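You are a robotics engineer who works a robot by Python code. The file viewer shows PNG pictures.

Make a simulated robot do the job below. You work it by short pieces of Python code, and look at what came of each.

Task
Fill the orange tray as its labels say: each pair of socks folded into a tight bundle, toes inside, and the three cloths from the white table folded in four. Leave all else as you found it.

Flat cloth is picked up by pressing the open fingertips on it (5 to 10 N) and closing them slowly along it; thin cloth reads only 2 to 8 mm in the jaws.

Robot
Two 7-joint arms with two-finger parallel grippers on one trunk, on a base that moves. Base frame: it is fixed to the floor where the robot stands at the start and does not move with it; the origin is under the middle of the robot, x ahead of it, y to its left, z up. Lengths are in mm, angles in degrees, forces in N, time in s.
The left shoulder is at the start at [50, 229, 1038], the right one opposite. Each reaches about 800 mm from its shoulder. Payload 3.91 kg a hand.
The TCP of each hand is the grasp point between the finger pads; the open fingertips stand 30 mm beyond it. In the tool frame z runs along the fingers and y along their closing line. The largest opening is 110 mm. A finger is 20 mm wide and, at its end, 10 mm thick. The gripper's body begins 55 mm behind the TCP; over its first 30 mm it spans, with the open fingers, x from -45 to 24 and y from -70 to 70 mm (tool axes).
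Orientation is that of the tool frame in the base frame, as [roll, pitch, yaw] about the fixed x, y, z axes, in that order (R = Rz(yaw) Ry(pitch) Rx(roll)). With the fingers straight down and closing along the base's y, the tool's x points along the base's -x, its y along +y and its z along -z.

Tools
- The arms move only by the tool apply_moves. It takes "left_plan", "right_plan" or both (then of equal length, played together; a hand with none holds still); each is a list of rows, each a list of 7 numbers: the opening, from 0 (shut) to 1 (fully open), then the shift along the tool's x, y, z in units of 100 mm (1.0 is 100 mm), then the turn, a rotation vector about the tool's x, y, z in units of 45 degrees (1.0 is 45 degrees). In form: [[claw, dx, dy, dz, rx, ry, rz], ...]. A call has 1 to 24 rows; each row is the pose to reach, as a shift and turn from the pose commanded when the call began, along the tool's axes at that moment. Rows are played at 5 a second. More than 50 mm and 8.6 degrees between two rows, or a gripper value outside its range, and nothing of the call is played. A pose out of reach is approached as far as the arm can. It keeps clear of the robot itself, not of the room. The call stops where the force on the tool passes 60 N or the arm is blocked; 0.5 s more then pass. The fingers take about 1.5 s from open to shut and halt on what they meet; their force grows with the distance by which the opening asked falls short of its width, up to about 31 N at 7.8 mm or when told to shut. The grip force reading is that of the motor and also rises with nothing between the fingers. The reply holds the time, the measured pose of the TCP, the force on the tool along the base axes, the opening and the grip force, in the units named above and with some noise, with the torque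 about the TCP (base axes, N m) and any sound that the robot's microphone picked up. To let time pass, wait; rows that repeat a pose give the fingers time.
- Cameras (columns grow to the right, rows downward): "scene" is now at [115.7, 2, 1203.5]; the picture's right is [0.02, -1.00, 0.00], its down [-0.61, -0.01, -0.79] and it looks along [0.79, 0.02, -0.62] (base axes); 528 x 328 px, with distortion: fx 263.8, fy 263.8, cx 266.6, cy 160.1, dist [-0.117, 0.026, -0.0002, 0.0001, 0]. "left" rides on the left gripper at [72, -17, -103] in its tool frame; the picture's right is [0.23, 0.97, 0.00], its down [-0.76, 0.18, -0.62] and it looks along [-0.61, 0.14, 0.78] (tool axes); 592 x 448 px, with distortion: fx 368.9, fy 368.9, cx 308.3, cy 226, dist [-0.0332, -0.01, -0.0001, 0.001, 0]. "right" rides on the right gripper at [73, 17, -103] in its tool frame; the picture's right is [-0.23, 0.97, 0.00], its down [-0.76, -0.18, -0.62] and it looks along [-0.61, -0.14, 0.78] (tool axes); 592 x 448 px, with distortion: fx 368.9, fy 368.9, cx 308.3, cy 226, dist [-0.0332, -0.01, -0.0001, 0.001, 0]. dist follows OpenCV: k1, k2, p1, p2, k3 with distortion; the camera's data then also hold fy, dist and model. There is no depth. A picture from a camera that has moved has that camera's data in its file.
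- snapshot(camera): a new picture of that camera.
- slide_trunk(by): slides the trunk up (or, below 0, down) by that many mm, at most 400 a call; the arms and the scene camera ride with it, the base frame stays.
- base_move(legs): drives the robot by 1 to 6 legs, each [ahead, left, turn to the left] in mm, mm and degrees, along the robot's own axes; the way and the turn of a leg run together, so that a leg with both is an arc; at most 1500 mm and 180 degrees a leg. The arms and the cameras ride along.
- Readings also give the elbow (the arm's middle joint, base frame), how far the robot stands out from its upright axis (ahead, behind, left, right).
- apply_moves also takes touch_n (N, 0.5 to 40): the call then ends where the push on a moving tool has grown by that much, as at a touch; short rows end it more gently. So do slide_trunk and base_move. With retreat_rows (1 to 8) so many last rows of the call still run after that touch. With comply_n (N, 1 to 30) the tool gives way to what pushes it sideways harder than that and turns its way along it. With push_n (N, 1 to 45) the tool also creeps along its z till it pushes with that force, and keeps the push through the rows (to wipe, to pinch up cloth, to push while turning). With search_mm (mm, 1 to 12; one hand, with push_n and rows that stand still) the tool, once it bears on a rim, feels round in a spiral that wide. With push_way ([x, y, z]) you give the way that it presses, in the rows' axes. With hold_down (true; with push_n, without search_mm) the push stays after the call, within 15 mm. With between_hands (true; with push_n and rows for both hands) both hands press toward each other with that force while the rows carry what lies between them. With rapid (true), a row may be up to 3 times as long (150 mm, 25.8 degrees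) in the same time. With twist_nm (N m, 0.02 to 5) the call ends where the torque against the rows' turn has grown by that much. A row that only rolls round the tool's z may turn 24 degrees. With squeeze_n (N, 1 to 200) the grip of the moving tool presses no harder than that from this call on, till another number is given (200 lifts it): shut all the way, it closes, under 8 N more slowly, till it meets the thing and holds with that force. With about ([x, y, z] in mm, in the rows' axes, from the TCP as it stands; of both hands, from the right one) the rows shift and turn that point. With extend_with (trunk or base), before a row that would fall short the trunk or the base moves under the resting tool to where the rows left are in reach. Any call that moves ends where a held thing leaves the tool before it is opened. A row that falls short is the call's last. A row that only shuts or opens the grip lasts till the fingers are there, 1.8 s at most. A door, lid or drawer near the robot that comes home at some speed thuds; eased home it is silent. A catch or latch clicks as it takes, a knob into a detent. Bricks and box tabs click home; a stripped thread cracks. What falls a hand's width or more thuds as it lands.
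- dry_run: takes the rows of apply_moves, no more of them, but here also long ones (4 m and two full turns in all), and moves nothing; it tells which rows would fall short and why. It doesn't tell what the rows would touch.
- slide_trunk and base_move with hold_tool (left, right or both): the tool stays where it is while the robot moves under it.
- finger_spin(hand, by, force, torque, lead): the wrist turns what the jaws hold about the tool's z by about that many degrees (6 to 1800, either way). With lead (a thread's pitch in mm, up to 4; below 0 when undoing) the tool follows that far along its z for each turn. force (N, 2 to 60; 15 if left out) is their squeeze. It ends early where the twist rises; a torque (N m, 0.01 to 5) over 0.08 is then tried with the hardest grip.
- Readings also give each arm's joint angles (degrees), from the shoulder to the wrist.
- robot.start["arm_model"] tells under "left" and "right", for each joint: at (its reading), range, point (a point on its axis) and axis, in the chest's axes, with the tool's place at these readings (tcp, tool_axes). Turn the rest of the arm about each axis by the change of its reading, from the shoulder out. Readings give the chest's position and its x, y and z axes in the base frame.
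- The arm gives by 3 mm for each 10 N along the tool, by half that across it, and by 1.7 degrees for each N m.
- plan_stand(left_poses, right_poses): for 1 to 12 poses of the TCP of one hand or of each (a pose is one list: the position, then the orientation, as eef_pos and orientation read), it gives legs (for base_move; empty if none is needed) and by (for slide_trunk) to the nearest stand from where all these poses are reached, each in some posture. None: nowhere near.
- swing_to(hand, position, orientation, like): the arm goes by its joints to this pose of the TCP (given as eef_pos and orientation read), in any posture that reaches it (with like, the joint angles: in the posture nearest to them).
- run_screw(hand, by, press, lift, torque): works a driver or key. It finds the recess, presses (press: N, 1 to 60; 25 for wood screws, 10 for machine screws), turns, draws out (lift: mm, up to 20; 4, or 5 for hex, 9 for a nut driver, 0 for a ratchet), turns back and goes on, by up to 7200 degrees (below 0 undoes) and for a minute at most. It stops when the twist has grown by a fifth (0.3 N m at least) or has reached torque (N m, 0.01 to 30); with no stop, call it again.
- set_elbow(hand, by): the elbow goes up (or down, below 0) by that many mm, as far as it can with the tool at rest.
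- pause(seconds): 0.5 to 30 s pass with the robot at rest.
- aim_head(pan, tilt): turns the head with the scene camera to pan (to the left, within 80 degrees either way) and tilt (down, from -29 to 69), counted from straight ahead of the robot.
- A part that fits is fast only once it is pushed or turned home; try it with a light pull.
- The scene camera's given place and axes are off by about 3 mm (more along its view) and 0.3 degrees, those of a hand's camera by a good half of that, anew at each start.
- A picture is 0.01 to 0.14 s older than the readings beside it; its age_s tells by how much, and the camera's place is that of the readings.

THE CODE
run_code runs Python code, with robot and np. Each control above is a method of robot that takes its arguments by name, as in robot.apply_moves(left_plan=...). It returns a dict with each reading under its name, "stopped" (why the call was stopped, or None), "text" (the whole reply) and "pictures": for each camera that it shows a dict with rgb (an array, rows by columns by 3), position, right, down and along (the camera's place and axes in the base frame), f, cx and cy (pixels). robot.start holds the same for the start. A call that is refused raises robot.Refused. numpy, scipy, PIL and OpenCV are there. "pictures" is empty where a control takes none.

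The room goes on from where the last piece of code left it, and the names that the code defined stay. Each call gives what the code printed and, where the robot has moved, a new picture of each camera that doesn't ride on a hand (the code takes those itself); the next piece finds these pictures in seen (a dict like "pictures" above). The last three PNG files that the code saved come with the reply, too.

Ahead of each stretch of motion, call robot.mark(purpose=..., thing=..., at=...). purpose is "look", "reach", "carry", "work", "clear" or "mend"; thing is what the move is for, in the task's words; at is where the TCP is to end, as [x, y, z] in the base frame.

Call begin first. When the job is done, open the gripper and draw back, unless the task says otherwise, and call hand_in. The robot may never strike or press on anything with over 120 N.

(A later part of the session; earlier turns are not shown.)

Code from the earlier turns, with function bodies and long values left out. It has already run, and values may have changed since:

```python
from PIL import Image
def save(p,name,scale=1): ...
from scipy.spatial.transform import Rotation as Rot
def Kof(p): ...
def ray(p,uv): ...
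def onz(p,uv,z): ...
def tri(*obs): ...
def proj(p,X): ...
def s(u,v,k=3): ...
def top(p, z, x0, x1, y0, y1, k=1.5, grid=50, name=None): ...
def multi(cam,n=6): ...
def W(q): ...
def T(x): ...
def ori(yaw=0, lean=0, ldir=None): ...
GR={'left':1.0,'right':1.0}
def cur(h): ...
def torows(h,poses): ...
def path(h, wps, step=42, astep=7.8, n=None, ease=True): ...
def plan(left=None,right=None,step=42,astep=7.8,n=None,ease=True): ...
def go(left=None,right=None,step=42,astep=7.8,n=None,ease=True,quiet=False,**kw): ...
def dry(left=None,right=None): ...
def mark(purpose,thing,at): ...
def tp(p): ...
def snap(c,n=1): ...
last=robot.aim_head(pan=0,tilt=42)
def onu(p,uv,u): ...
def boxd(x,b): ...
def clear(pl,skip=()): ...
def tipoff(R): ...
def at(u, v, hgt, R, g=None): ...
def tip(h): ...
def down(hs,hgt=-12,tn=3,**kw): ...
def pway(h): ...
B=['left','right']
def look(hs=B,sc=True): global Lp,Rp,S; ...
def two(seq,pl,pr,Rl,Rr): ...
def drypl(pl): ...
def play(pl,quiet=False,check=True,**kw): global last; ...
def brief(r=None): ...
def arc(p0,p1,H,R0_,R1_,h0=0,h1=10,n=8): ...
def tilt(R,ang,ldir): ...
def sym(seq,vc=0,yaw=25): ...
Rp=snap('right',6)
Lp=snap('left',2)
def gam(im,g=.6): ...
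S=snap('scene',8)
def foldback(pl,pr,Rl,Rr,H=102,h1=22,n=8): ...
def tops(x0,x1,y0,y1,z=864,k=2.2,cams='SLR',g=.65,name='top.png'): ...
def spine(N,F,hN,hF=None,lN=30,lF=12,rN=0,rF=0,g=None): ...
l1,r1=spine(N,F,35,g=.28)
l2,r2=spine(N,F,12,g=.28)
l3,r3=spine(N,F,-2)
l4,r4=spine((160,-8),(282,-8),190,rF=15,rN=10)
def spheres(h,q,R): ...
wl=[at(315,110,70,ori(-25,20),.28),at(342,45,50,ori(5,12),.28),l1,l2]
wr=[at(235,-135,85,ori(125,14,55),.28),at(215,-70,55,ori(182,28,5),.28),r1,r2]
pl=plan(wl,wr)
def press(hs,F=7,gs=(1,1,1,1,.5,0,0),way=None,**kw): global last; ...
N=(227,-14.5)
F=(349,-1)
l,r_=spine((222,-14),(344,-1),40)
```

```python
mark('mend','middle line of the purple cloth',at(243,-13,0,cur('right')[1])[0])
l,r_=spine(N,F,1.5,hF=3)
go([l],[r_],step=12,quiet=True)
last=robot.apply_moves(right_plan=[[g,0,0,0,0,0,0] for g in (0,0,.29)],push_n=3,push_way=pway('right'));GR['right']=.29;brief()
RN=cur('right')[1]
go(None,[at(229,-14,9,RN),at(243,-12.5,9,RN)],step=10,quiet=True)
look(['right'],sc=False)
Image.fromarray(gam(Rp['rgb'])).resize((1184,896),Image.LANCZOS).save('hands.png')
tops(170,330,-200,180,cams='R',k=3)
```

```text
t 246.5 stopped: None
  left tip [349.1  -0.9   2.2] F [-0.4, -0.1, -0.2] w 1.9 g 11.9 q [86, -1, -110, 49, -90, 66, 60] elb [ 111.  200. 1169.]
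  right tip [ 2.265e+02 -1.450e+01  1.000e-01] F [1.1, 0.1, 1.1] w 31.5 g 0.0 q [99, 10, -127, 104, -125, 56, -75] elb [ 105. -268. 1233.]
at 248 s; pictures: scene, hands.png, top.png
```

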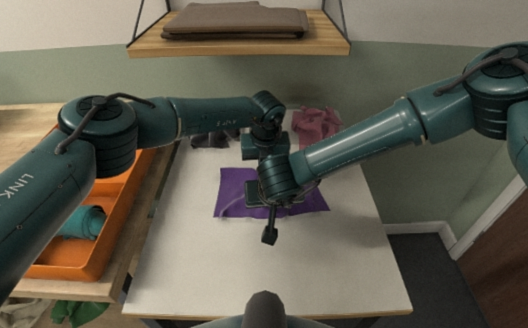

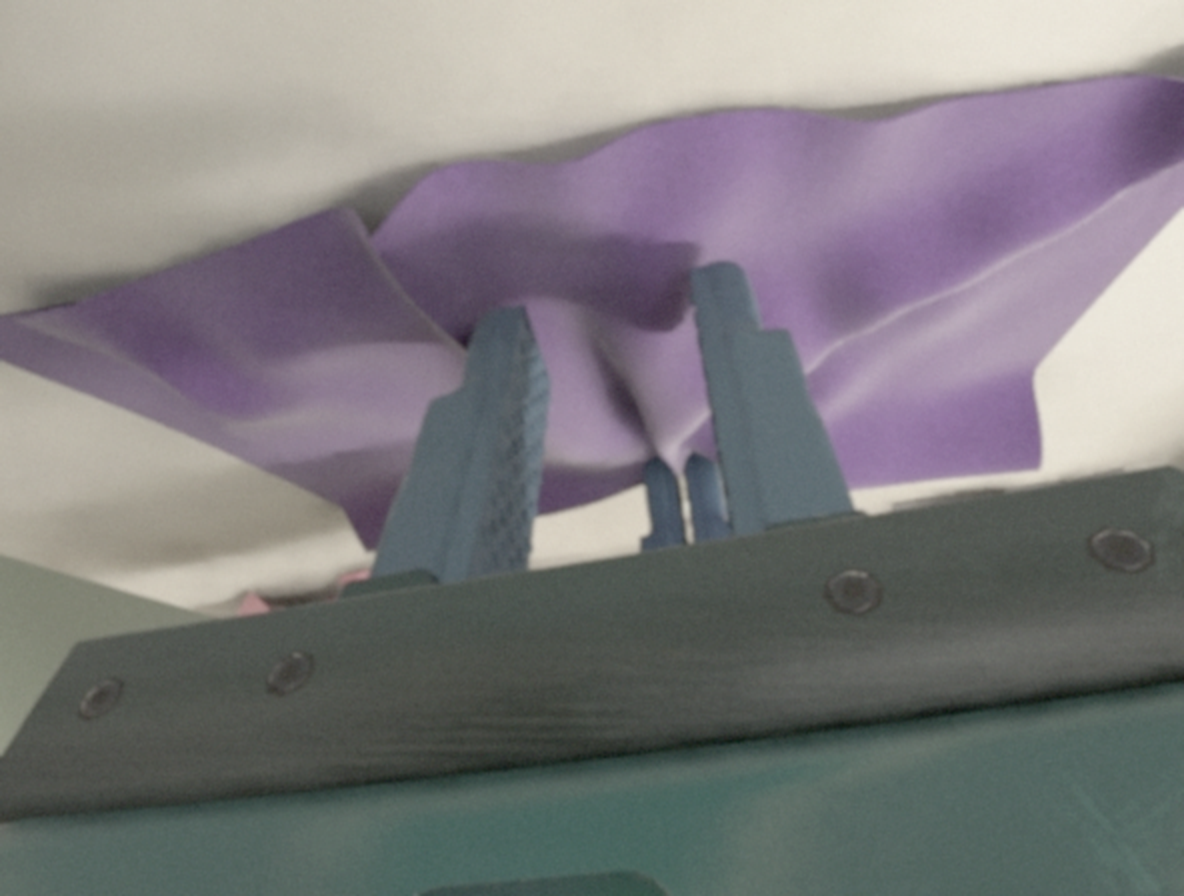

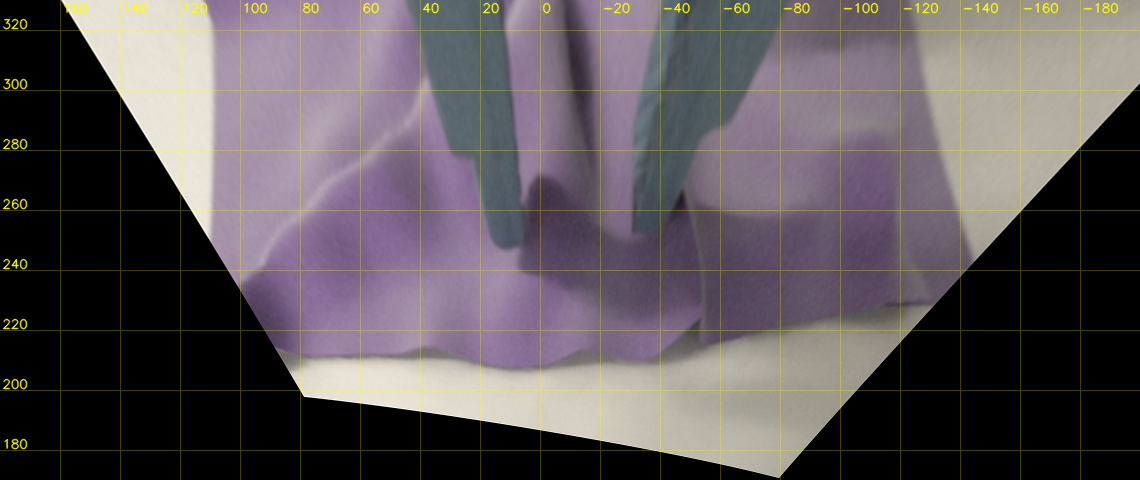

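```python
down(['right'],quiet=True);print(tip('right'))
press(['right'],F=9,gs=[1,1,1,.6,.3,0,0])
N=(243,-12.5)
l,r_=spine((238,-12),(344,-1),38)
print(clear(plan([l],[r_])))
go([l],[r_],step=14)
look(sc=False)
Image.fromarray(np.hstack([gam(Lp['rgb']),gam(Rp['rgb'])])).resize((1600,605),Image.LANCZOS).save('hands.png')
Image.fromarray(gam(S['rgb'][130:245,195:345])).resize((1050,805),Image.LANCZOS).save('crop.png')
```

```text
[ 2.43259451e+02 -1.20893576e+01  9.12843612e-02]
t 256.1 stopped: None
  left tip [348.9  -1.    2.5] F [-0.4, -0.1, -0.4] w 1.9 g 11.8 q [86, -1, -110, 49, -90, 66, 60] elb [ 111.  200. 1169.]
  right tip [243.8 -12.8  -0.4] F [1.9, -1.3, 8.6] w 1.9 g 15.6 q [99, 9, -126, 100, -124, 55, -78] elb [ 105. -266. 1230.]
{'l:shelf': (45, 0), 'l:table': (40, 0), 'r:table': (41, 0), 'hands': (36, 0)}
t 257.4 stopped: None
  left tip [344.2  -0.7  37.7] F [-0.3, 0.0, -0.7] w 1.9 g 11.3 q [90, 1, -109, 54, -89, 69, 62] elb [ 113.  212. 1191.]
  right tip [237.3 -11.7  33.5] F [0.9, -0.3, -0.2] w 1.9 g 14.4 q [103, 11, -124, 104, -119, 57, -80] elb [ 100. -273. 1253.]
at 257 s; pictures: scene, hands.png, crop.png
```

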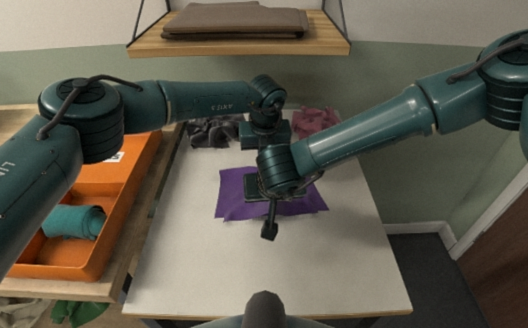

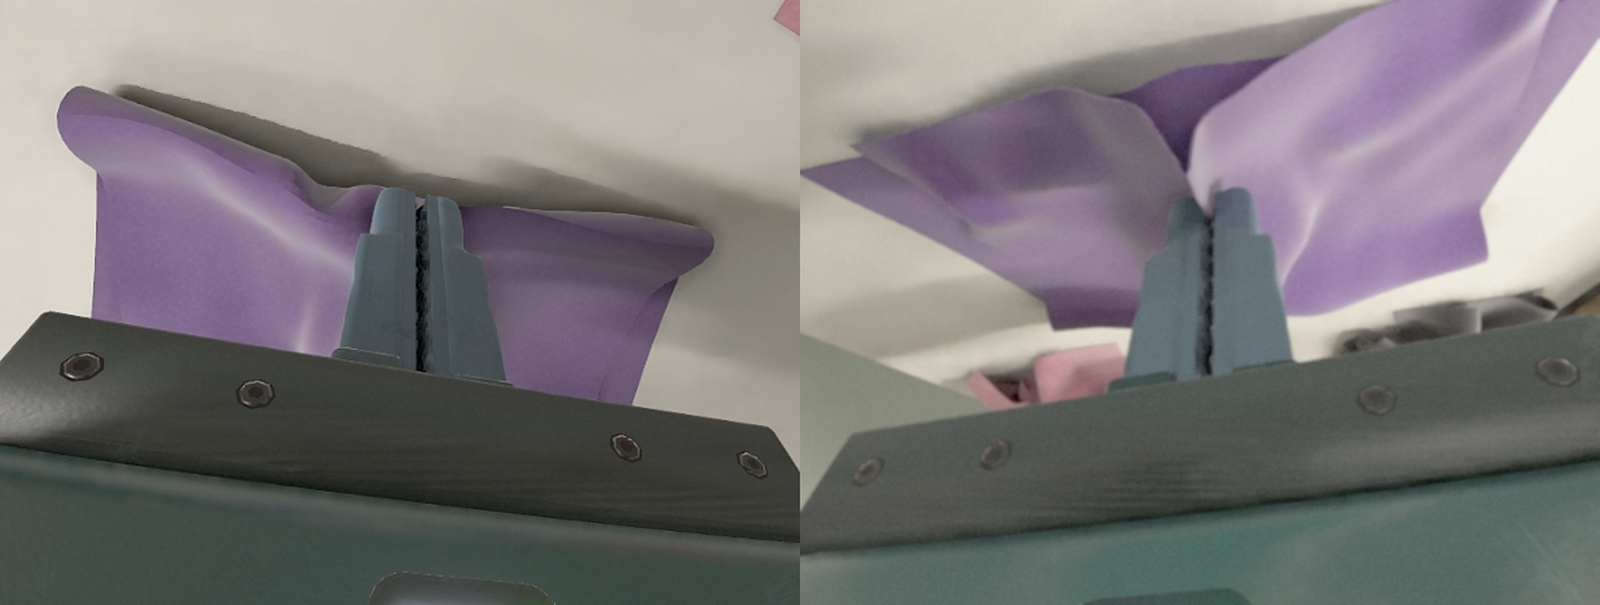

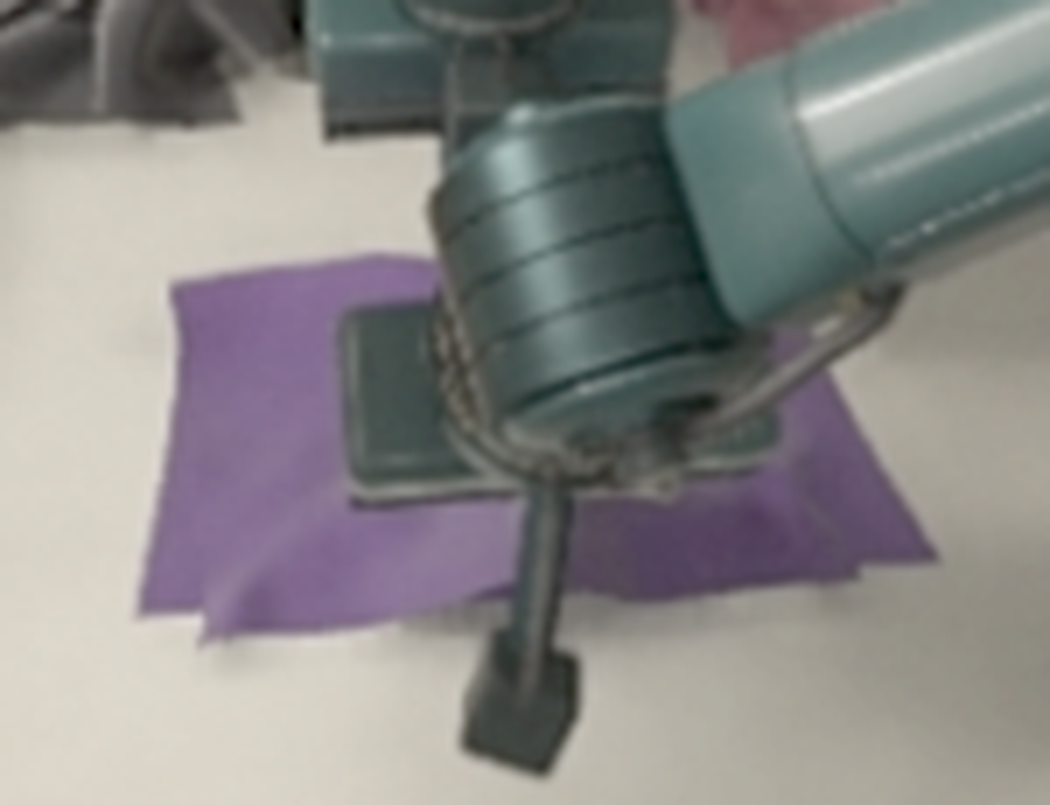

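```python
l,r_=spine((266,-10),(372,1),34,lN=38,lF=22);l2,r2=spine((269,-10),(374,1),1.5,hF=3,lN=38,lF=22)
print(clear(plan([l,l2],[r_,r2])))
go([l,l2],[r_,r2],step=12,quiet=True)
last=robot.apply_moves(right_plan=[[g,0,0,0,0,0,0] for g in (0,0,.29)],push_n=3,push_way=pway('right'));GR['right']=.29
RN=ori(186,26,6)
go(None,[at(268,-10,22,cur('right')[1]),at(240,-13,30,RN)],step=14)
look(['right'],sc=False)
Image.fromarray(gam(Rp['rgb'])).resize((1184,896),Image.LANCZOS).save('hands.png')
tops(170,400,-200,180,cams='SR',k=2.6)
```

```text
{'l:shelf': (49, 0), 'l:table': (6, 3), 'r:table': (4, 3), 'hands': (30, 3)}
t 261.9 stopped: None
  left tip [374.1   0.    2.9] F [-0.5, 0.0, -0.4] w 1.9 g 11.5 q [87, 0, -114, 54, -99, 59, 68] elb [ 112.  207. 1173.]
  right tip [239.8 -12.5  30.9] F [0.7, 0.2, 0.1] w 31.9 g 0.1 q [102, 11, -123, 100, -113, 56, -86] elb [ 101. -273. 1250.]
at 262 s; pictures: scene, hands.png, top.png
```

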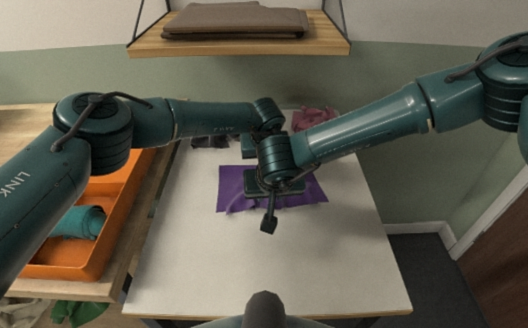

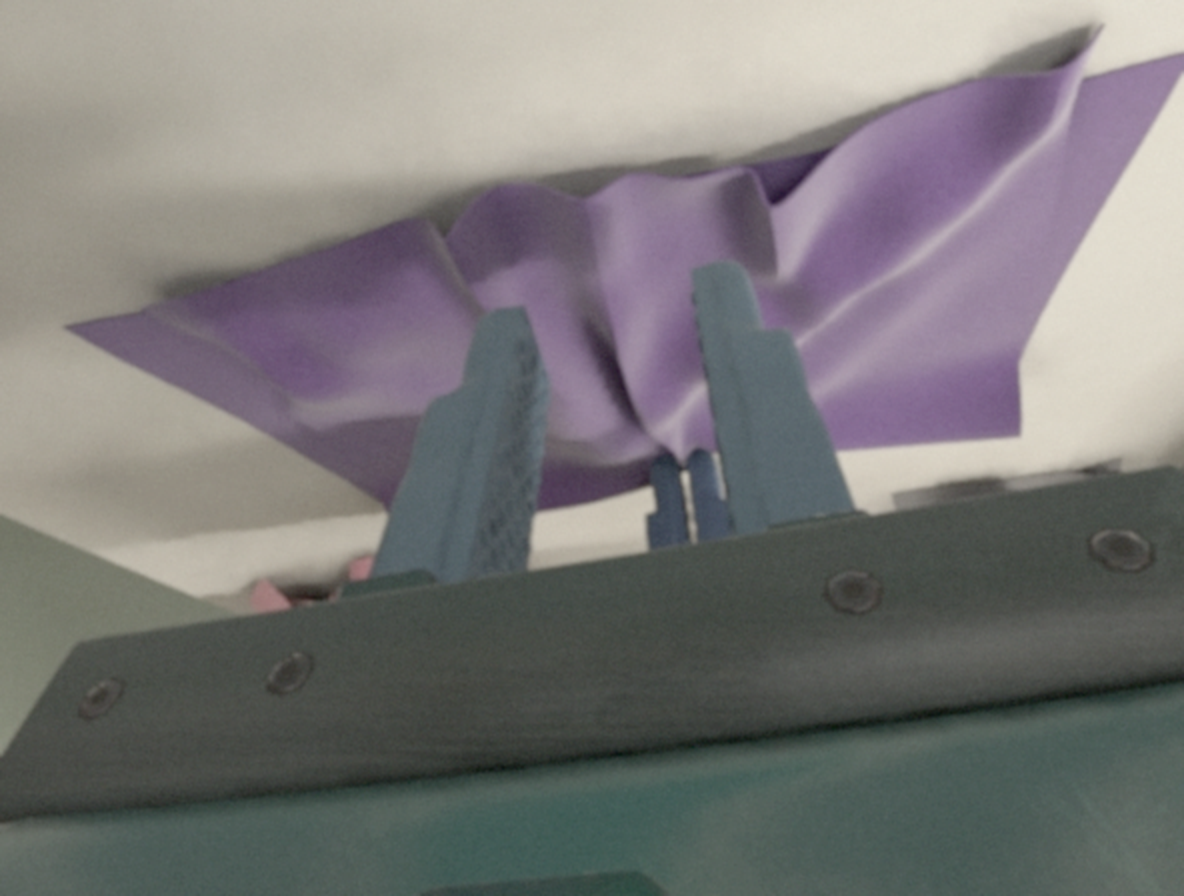

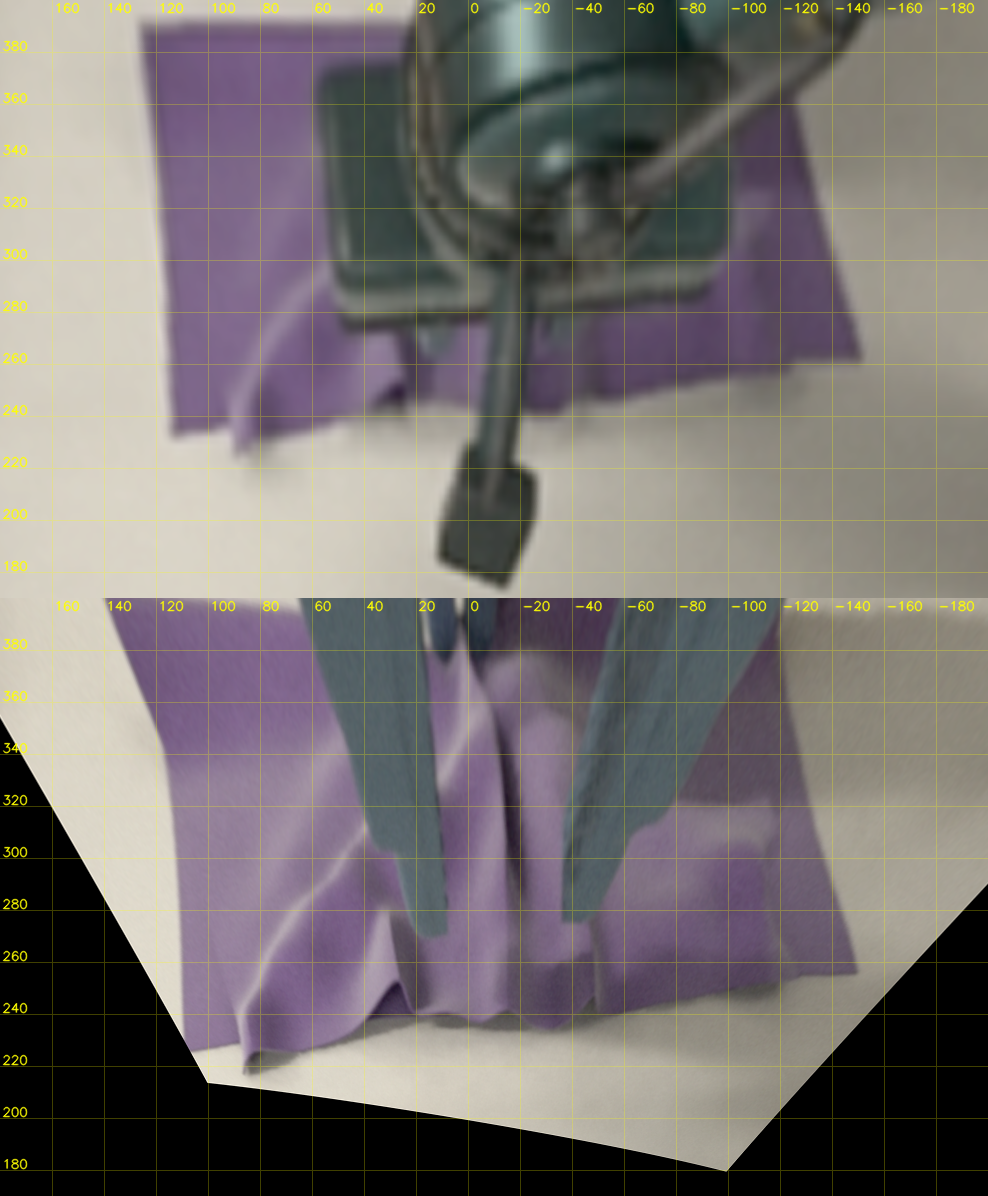

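```python
RN=ori(188,24,8)
go(None,[at(248,-20,12,RN,.56)],step=14,quiet=True)
down(['right'],quiet=True);print(tip('right'))
look(['right'],sc=False);R_a=Rp;S_a=S
press(['right'],F=10,gs=[1,1,1,1,.85,.7,.55])
look(['right'],sc=False)
Image.fromarray(np.hstack([gam(R_a['rgb']),gam(Rp['rgb'])])).resize((1600,605),Image.LANCZOS).save('hands.png')
Image.fromarray(np.hstack([gam(S_a['rgb'][140:230,200:345]),gam(S['rgb'][140:230,200:345])])).resize((1740,540),Image.LANCZOS).save('crop.png')
```

```text
[248.50547362 -20.65471822  -0.45162729]
t 266.3 stopped: None
  left tip [373.6  -0.    3.4] F [-0.3, 0.1, -0.5] w 1.9 g 12.1 q [87, 0, -114, 54, -99, 59, 68] elb [ 112.  208. 1173.]
  right tip [249.2 -20.7  -0.6] F [1.7, -0.3, 8.3] w 33.1 g 0.8 q [98, 11, -125, 96, -114, 53, -90] elb [ 104. -275. 1229.]
at 266 s; pictures: scene, hands.png, crop.png
```

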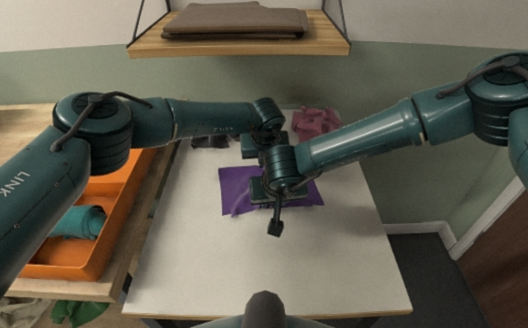

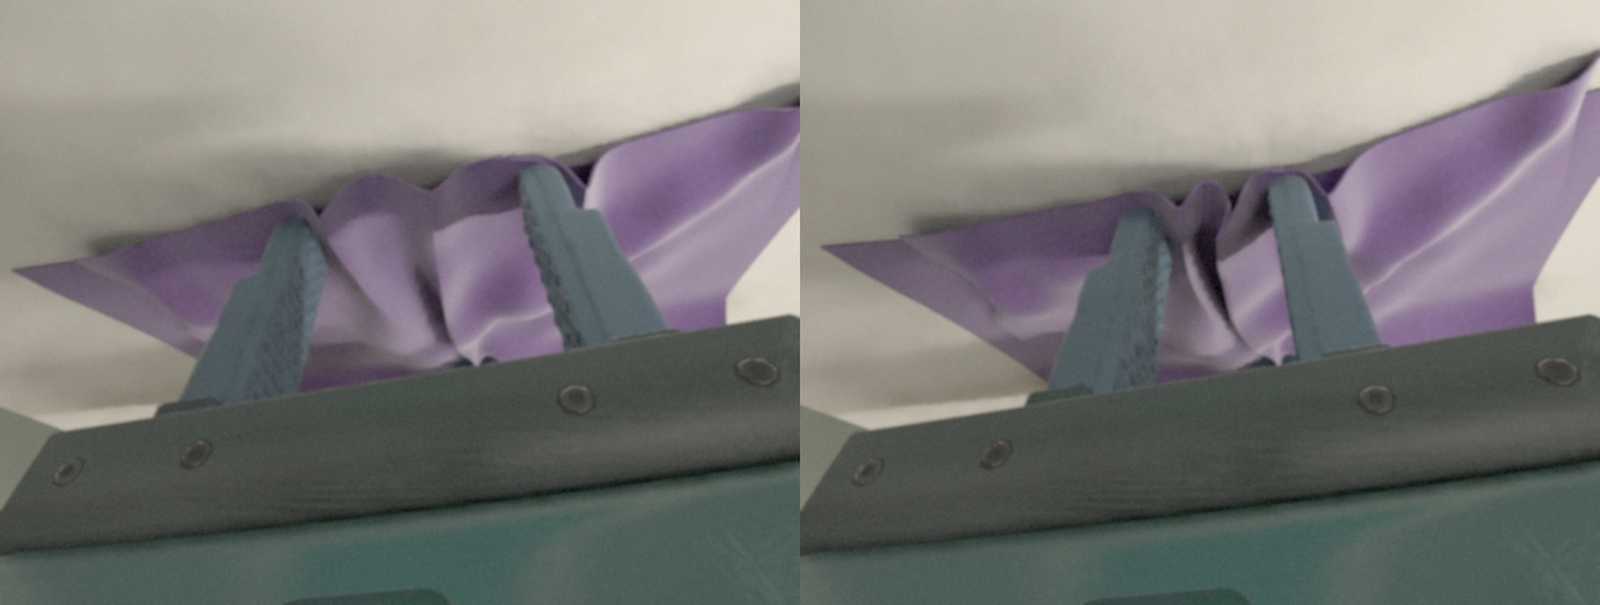

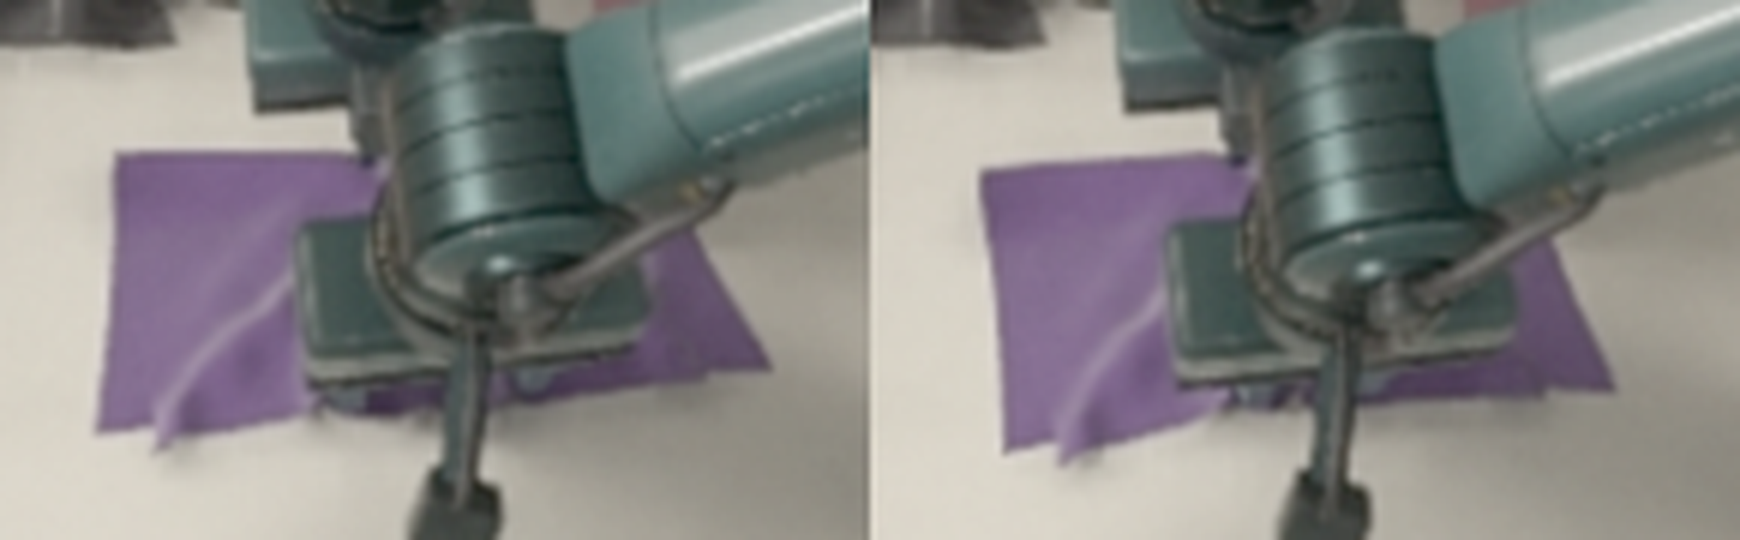

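```python
press(['right'],F=10,gs=[.8,.6,.4,.2,0,0])
l,r_=spine((225,-17),(350,-2),55,lN=26,lF=18)
print(clear(plan([l],[r_])))
mark('carry','purple cloth, folded in four, to the CLOTHS compartment',at(380,452,50,l[1])[0])
go([l],[r_],step=14)
look(sc=False)
Image.fromarray(np.hstack([gam(Lp['rgb']),gam(Rp['rgb'])])).resize((1600,605),Image.LANCZOS).save('hands.png')
Image.fromarray(gam(S['rgb'][130:245,195:345])).resize((1050,805),Image.LANCZOS).save('crop.png')
```

```text
t 273.3 stopped: None
  left tip [3.736e+02 3.000e-01 4.000e+00] F [-0.2, 0.0, -0.4] w 1.9 g 12.0 q [87, 0, -114, 54, -99, 59, 68] elb [ 112.  208. 1173.]
  right tip [249.  -19.4  -0.9] F [0.6, 0.0, 9.7] w 6.1 g 3.2 q [98, 11, -125, 96, -113, 52, -91] elb [ 104. -275. 1229.]
{'l:shelf': (56, 1), 'l:table': (32, 0), 'r:table': (30, 0), 'hands': (30, 0)}
t 275.0 stopped: None
  left tip [350.5  -2.3  54.7] F [-0.4, 0.1, -0.7] w 1.9 g 11.9 q [93, 3, -110, 61, -94, 67, 69] elb [ 114.  221. 1206.]
  right tip [224.6 -17.6  49.9] F [0.9, -0.1, 0.0] w 3.0 g 30.8 q [105, 13, -122, 105, -112, 58, -85] elb [  97. -284. 1263.]
at 275 s; pictures: scene, hands.png, crop.png
```

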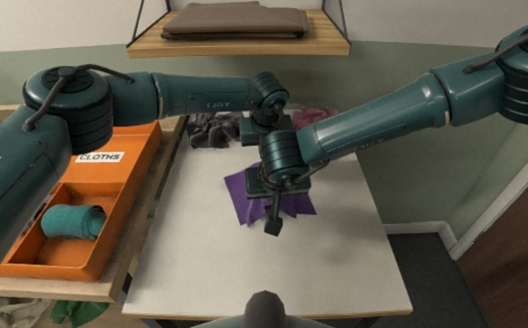

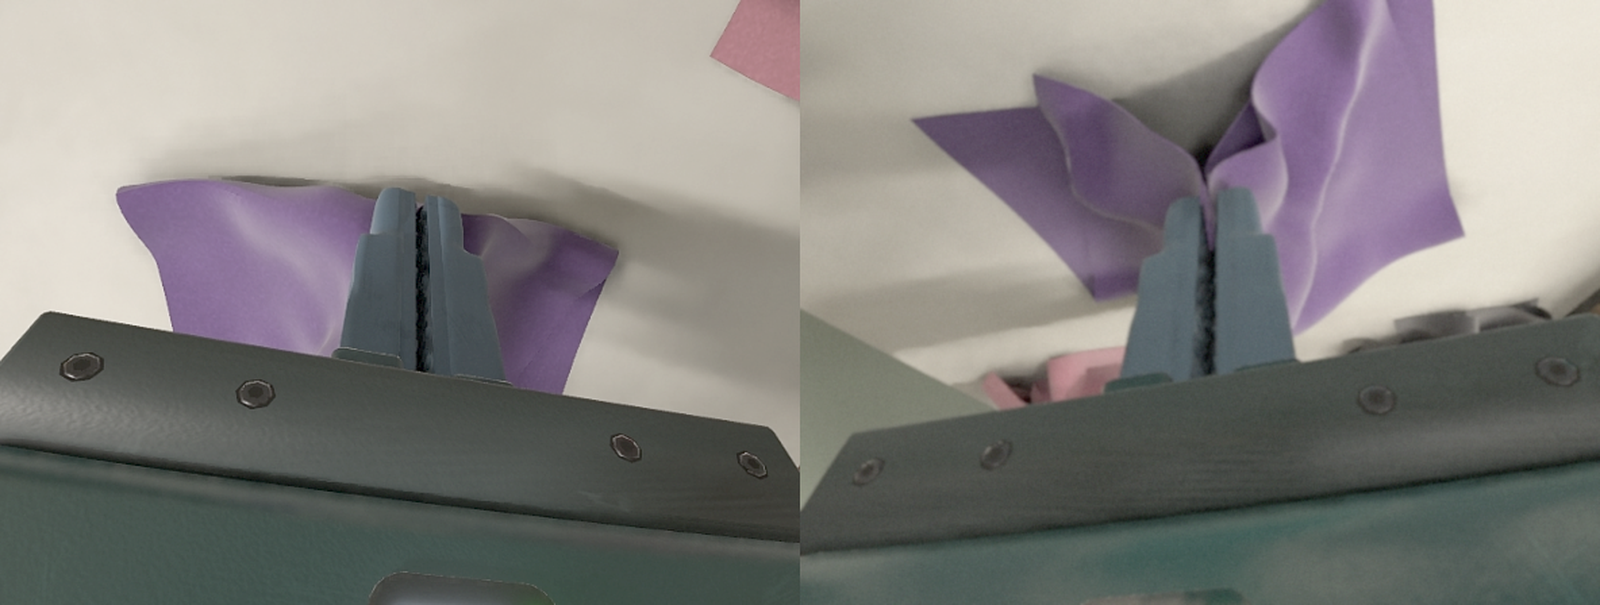

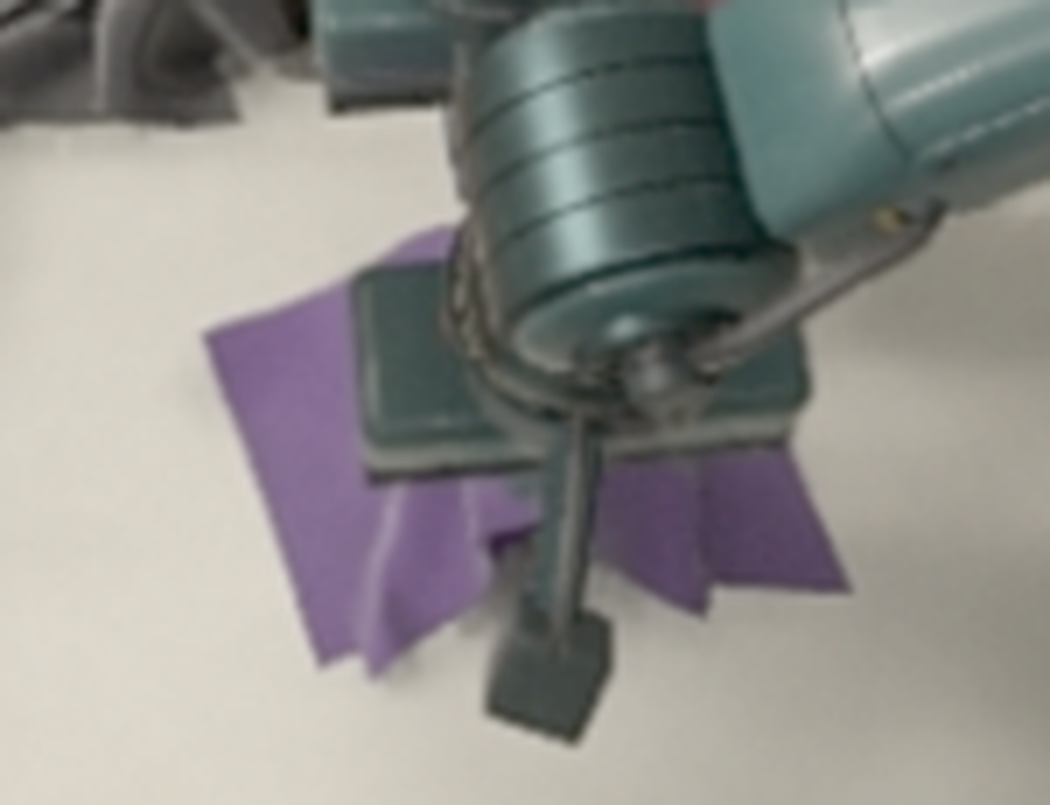

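```python
l,r_=spine((195,-10),(320,-4),110,lN=26,lF=22,rF=5);l2,r2=spine((172,-6),(297,-6),165,lN=25,lF=22,rF=12,rN=8)
print(clear(plan([l,l2],[r_,r2])))
go([l,l2],[r_,r2],step=18)
look()
Image.fromarray(np.hstack([gam(Lp['rgb']),gam(Rp['rgb'])])).resize((1600,605),Image.LANCZOS).save('hands.png')
```

```text
{'l:shelf': (35, 2), 'r:table': (67, 0), 'hands': (26, 2)}
t 277.2 stopped: None
  left tip [297.3  -6.2 164.8] F [-0.1, 0.1, -1.0] w 1.9 g 11.4 q [104, 19, -103, 89, -94, 64, 77] elb [  95.  306. 1266.]
  right tip [171.8  -7.4 165.6] F [0.6, -0.1, 0.0] w 3.0 g 31.6 q [117, 20, -110, 118, -99, 64, -78] elb [  66. -321. 1324.]
at 278 s; pictures: scene, scene.png, hands.png
```

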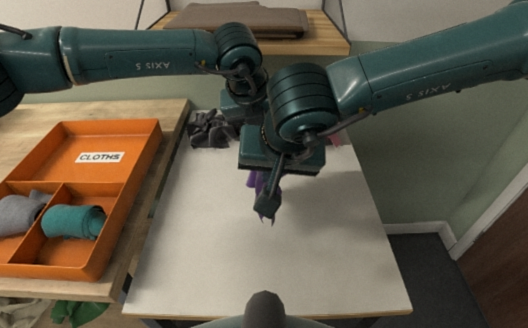

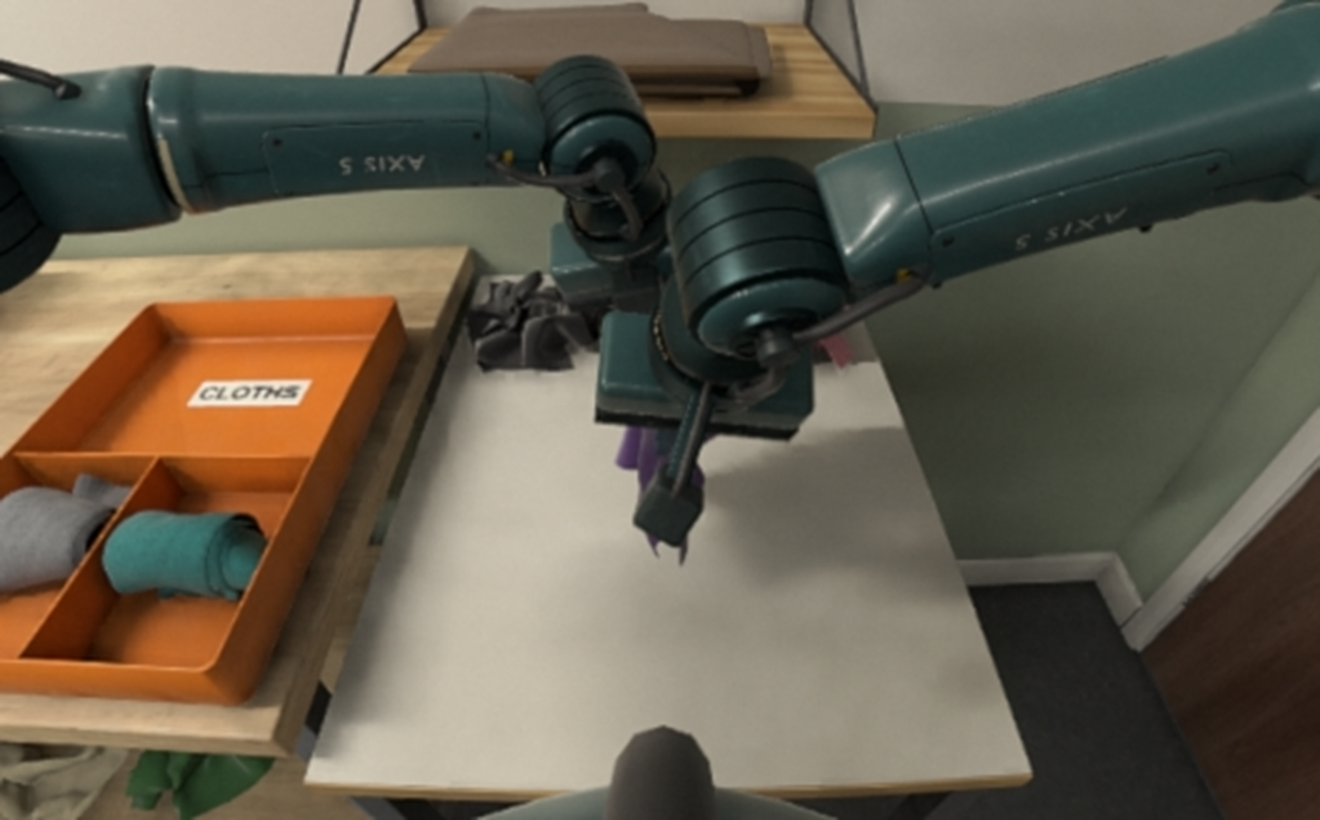

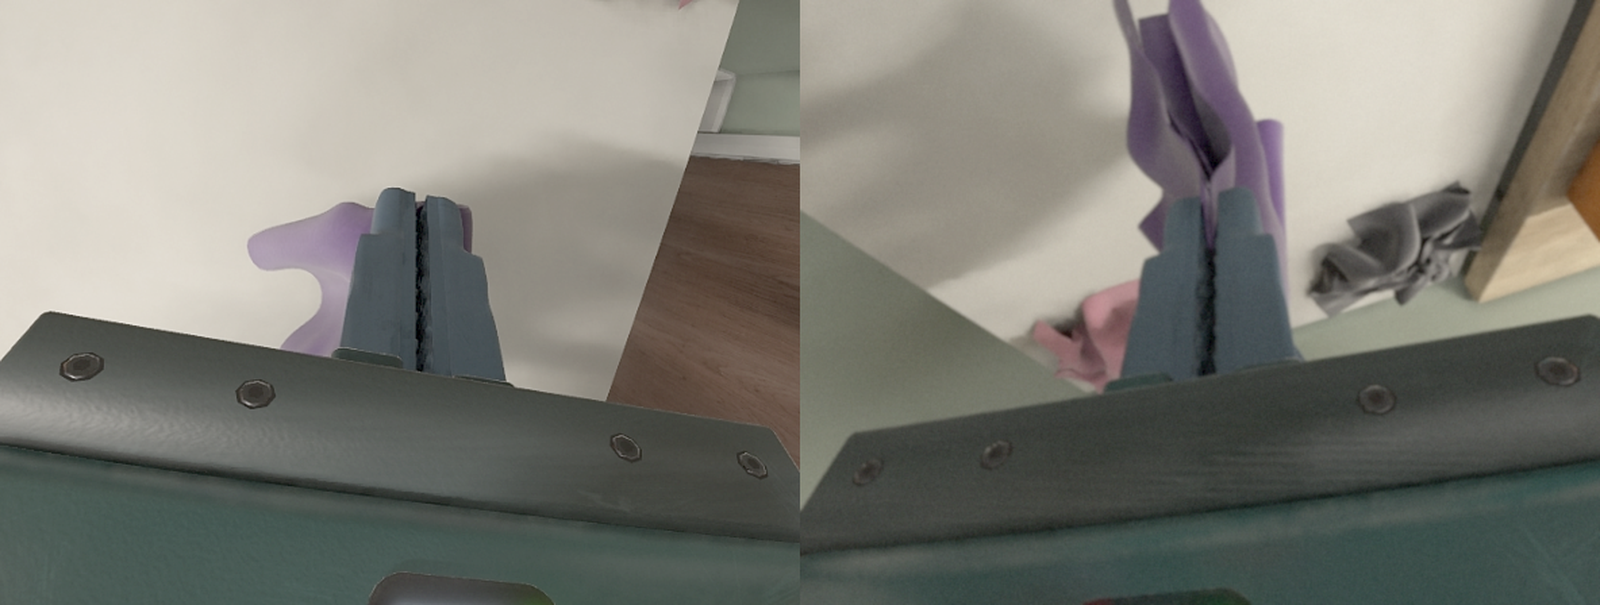

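```python
S_home=S
mark('carry','purple cloth, folded in four, to the CLOTHS compartment',at(380,452,50,l[1])[0])
last=robot.base_move(legs=[[0,270,0]]);brief();print(T([*last['robot x, y, heading'][:2],0]),last['robot x, y, heading'])
look()
```

```text
t 282.3 stopped: stopped in leg 1: the robot was blocked (the scanner: something stands in the base's way); the commanded pose is now the measured one
  left tip [297.9  68.2 164.5] F [-0.2, 0.1, -0.8] w 1.9 g 12.0 q [104, 19, -103, 89, -94, 64, 76] elb [  96.  381. 1265.]
  right tip [172.6  67.4 165.1] F [1.0, -0.1, -0.1] w 3.0 g 31.0 q [117, 20, -110, 118, -99, 64, -78] elb [  67. -246. 1324.]
  >> stops so far: 1
[-245.67961536   73.6050718     0.        ] [391.7, -175.7, 14.1]
at 282 s; pictures: scene, hands.png, scene.png
```

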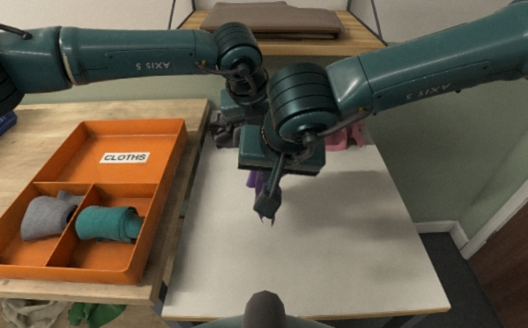

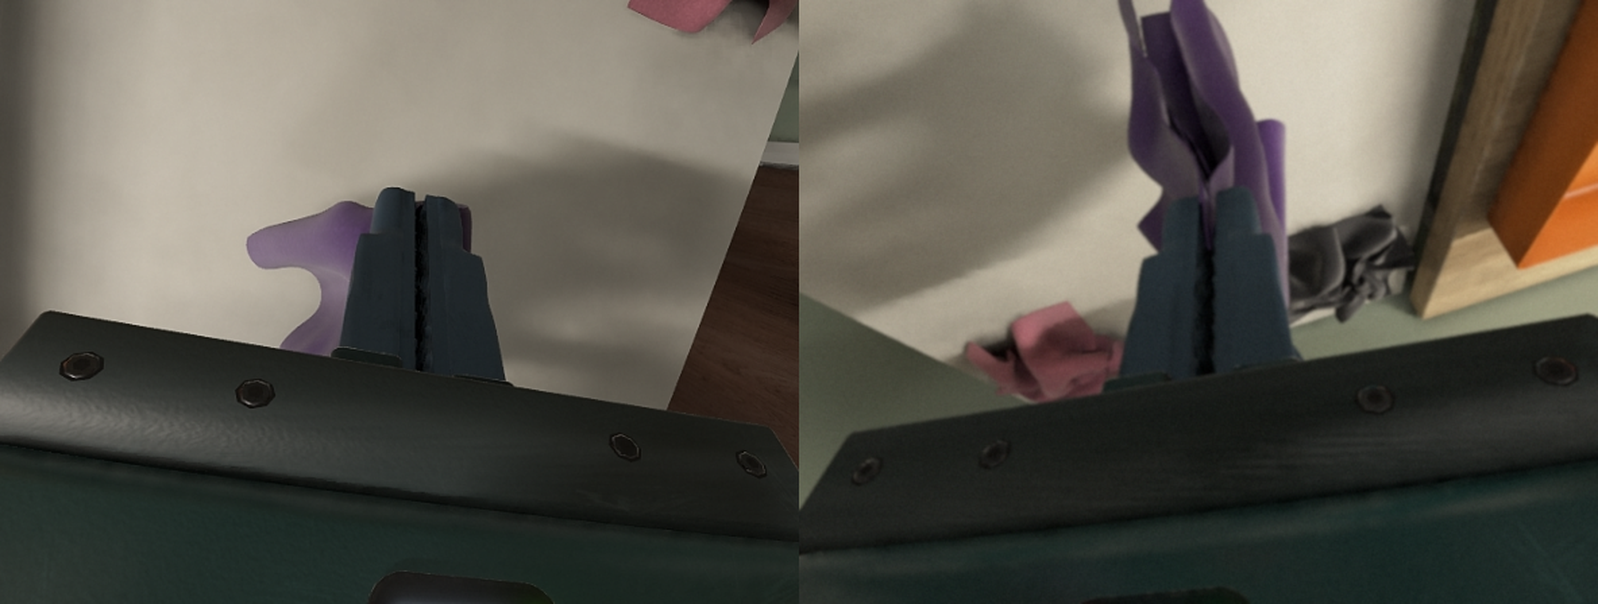

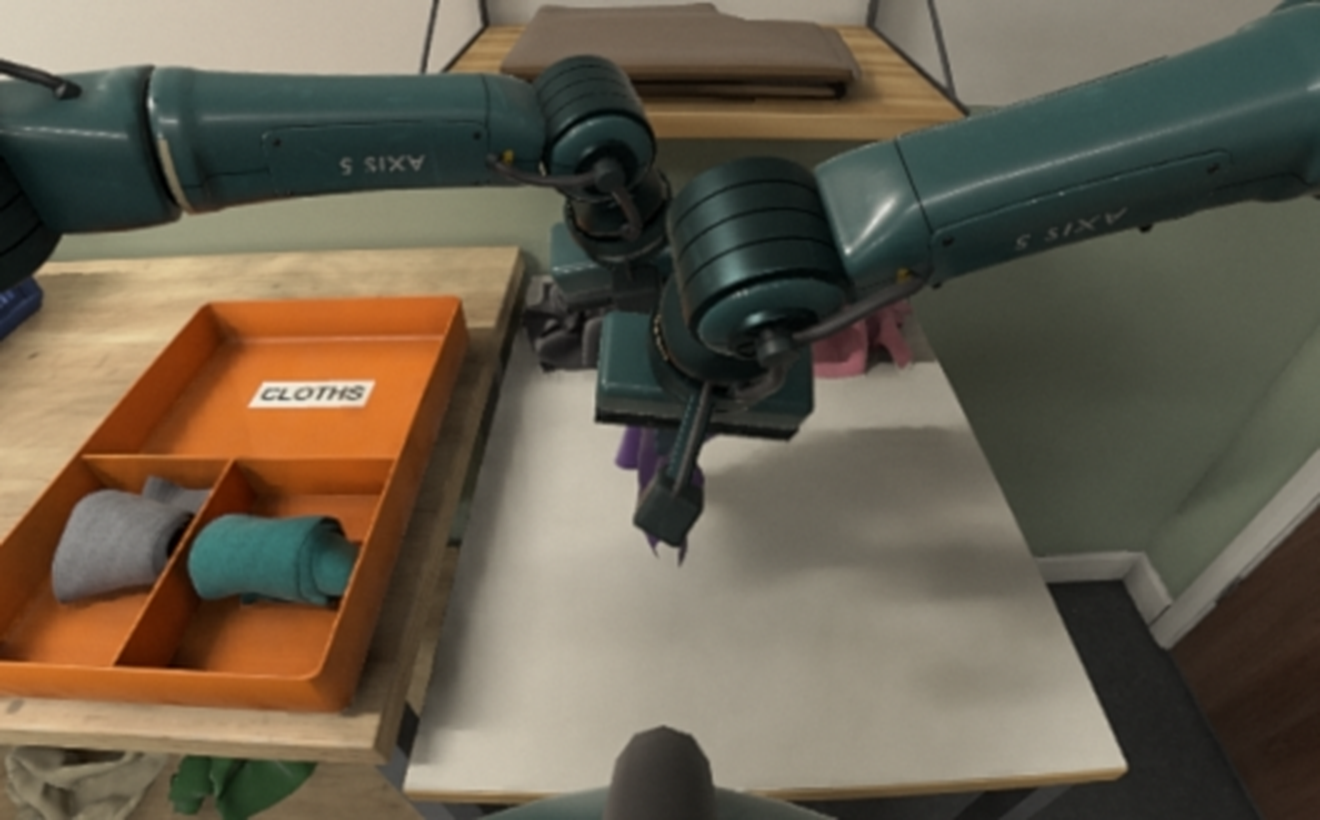

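```python
def rob(): 
    x,y,h=last['robot x, y, heading']; return np.r_[T([x,y,0])[:2],h-14.6]
def walk(*pts):
    global last
    p=rob(); legs=[]; q=p[:2]
    for t in pts:
        d=Rot.from_euler('z',-p[2],degrees=True).apply([t[0]-q[0],t[1]-q[1],0]); legs.append([float(d[0]),float(d[1]),0.]); q=np.array(t,float)
    last=robot.base_move(legs=legs); brief(); print('robot',rob().round(1))
walk((-305,115),(-305,285))
look()
```

```text
t 284.9 stopped: None
  left tip [240.9 282.2 164.5] F [-0.4, 0.4, -0.7] w 1.9 g 11.9 q [104, 19, -103, 89, -94, 64, 76] elb [  39.  594. 1265.]
  right tip [115.5 281.4 165.1] F [0.6, 0.2, 0.0] w 3.0 g 31.0 q [117, 20, -110, 118, -99, 64, -78] elb [  10.  -34. 1324.]
  >> stops so far: 1
robot [-302.7  286.8   -0.6]
at 286 s; pictures: scene, hands.png, scene.png
```

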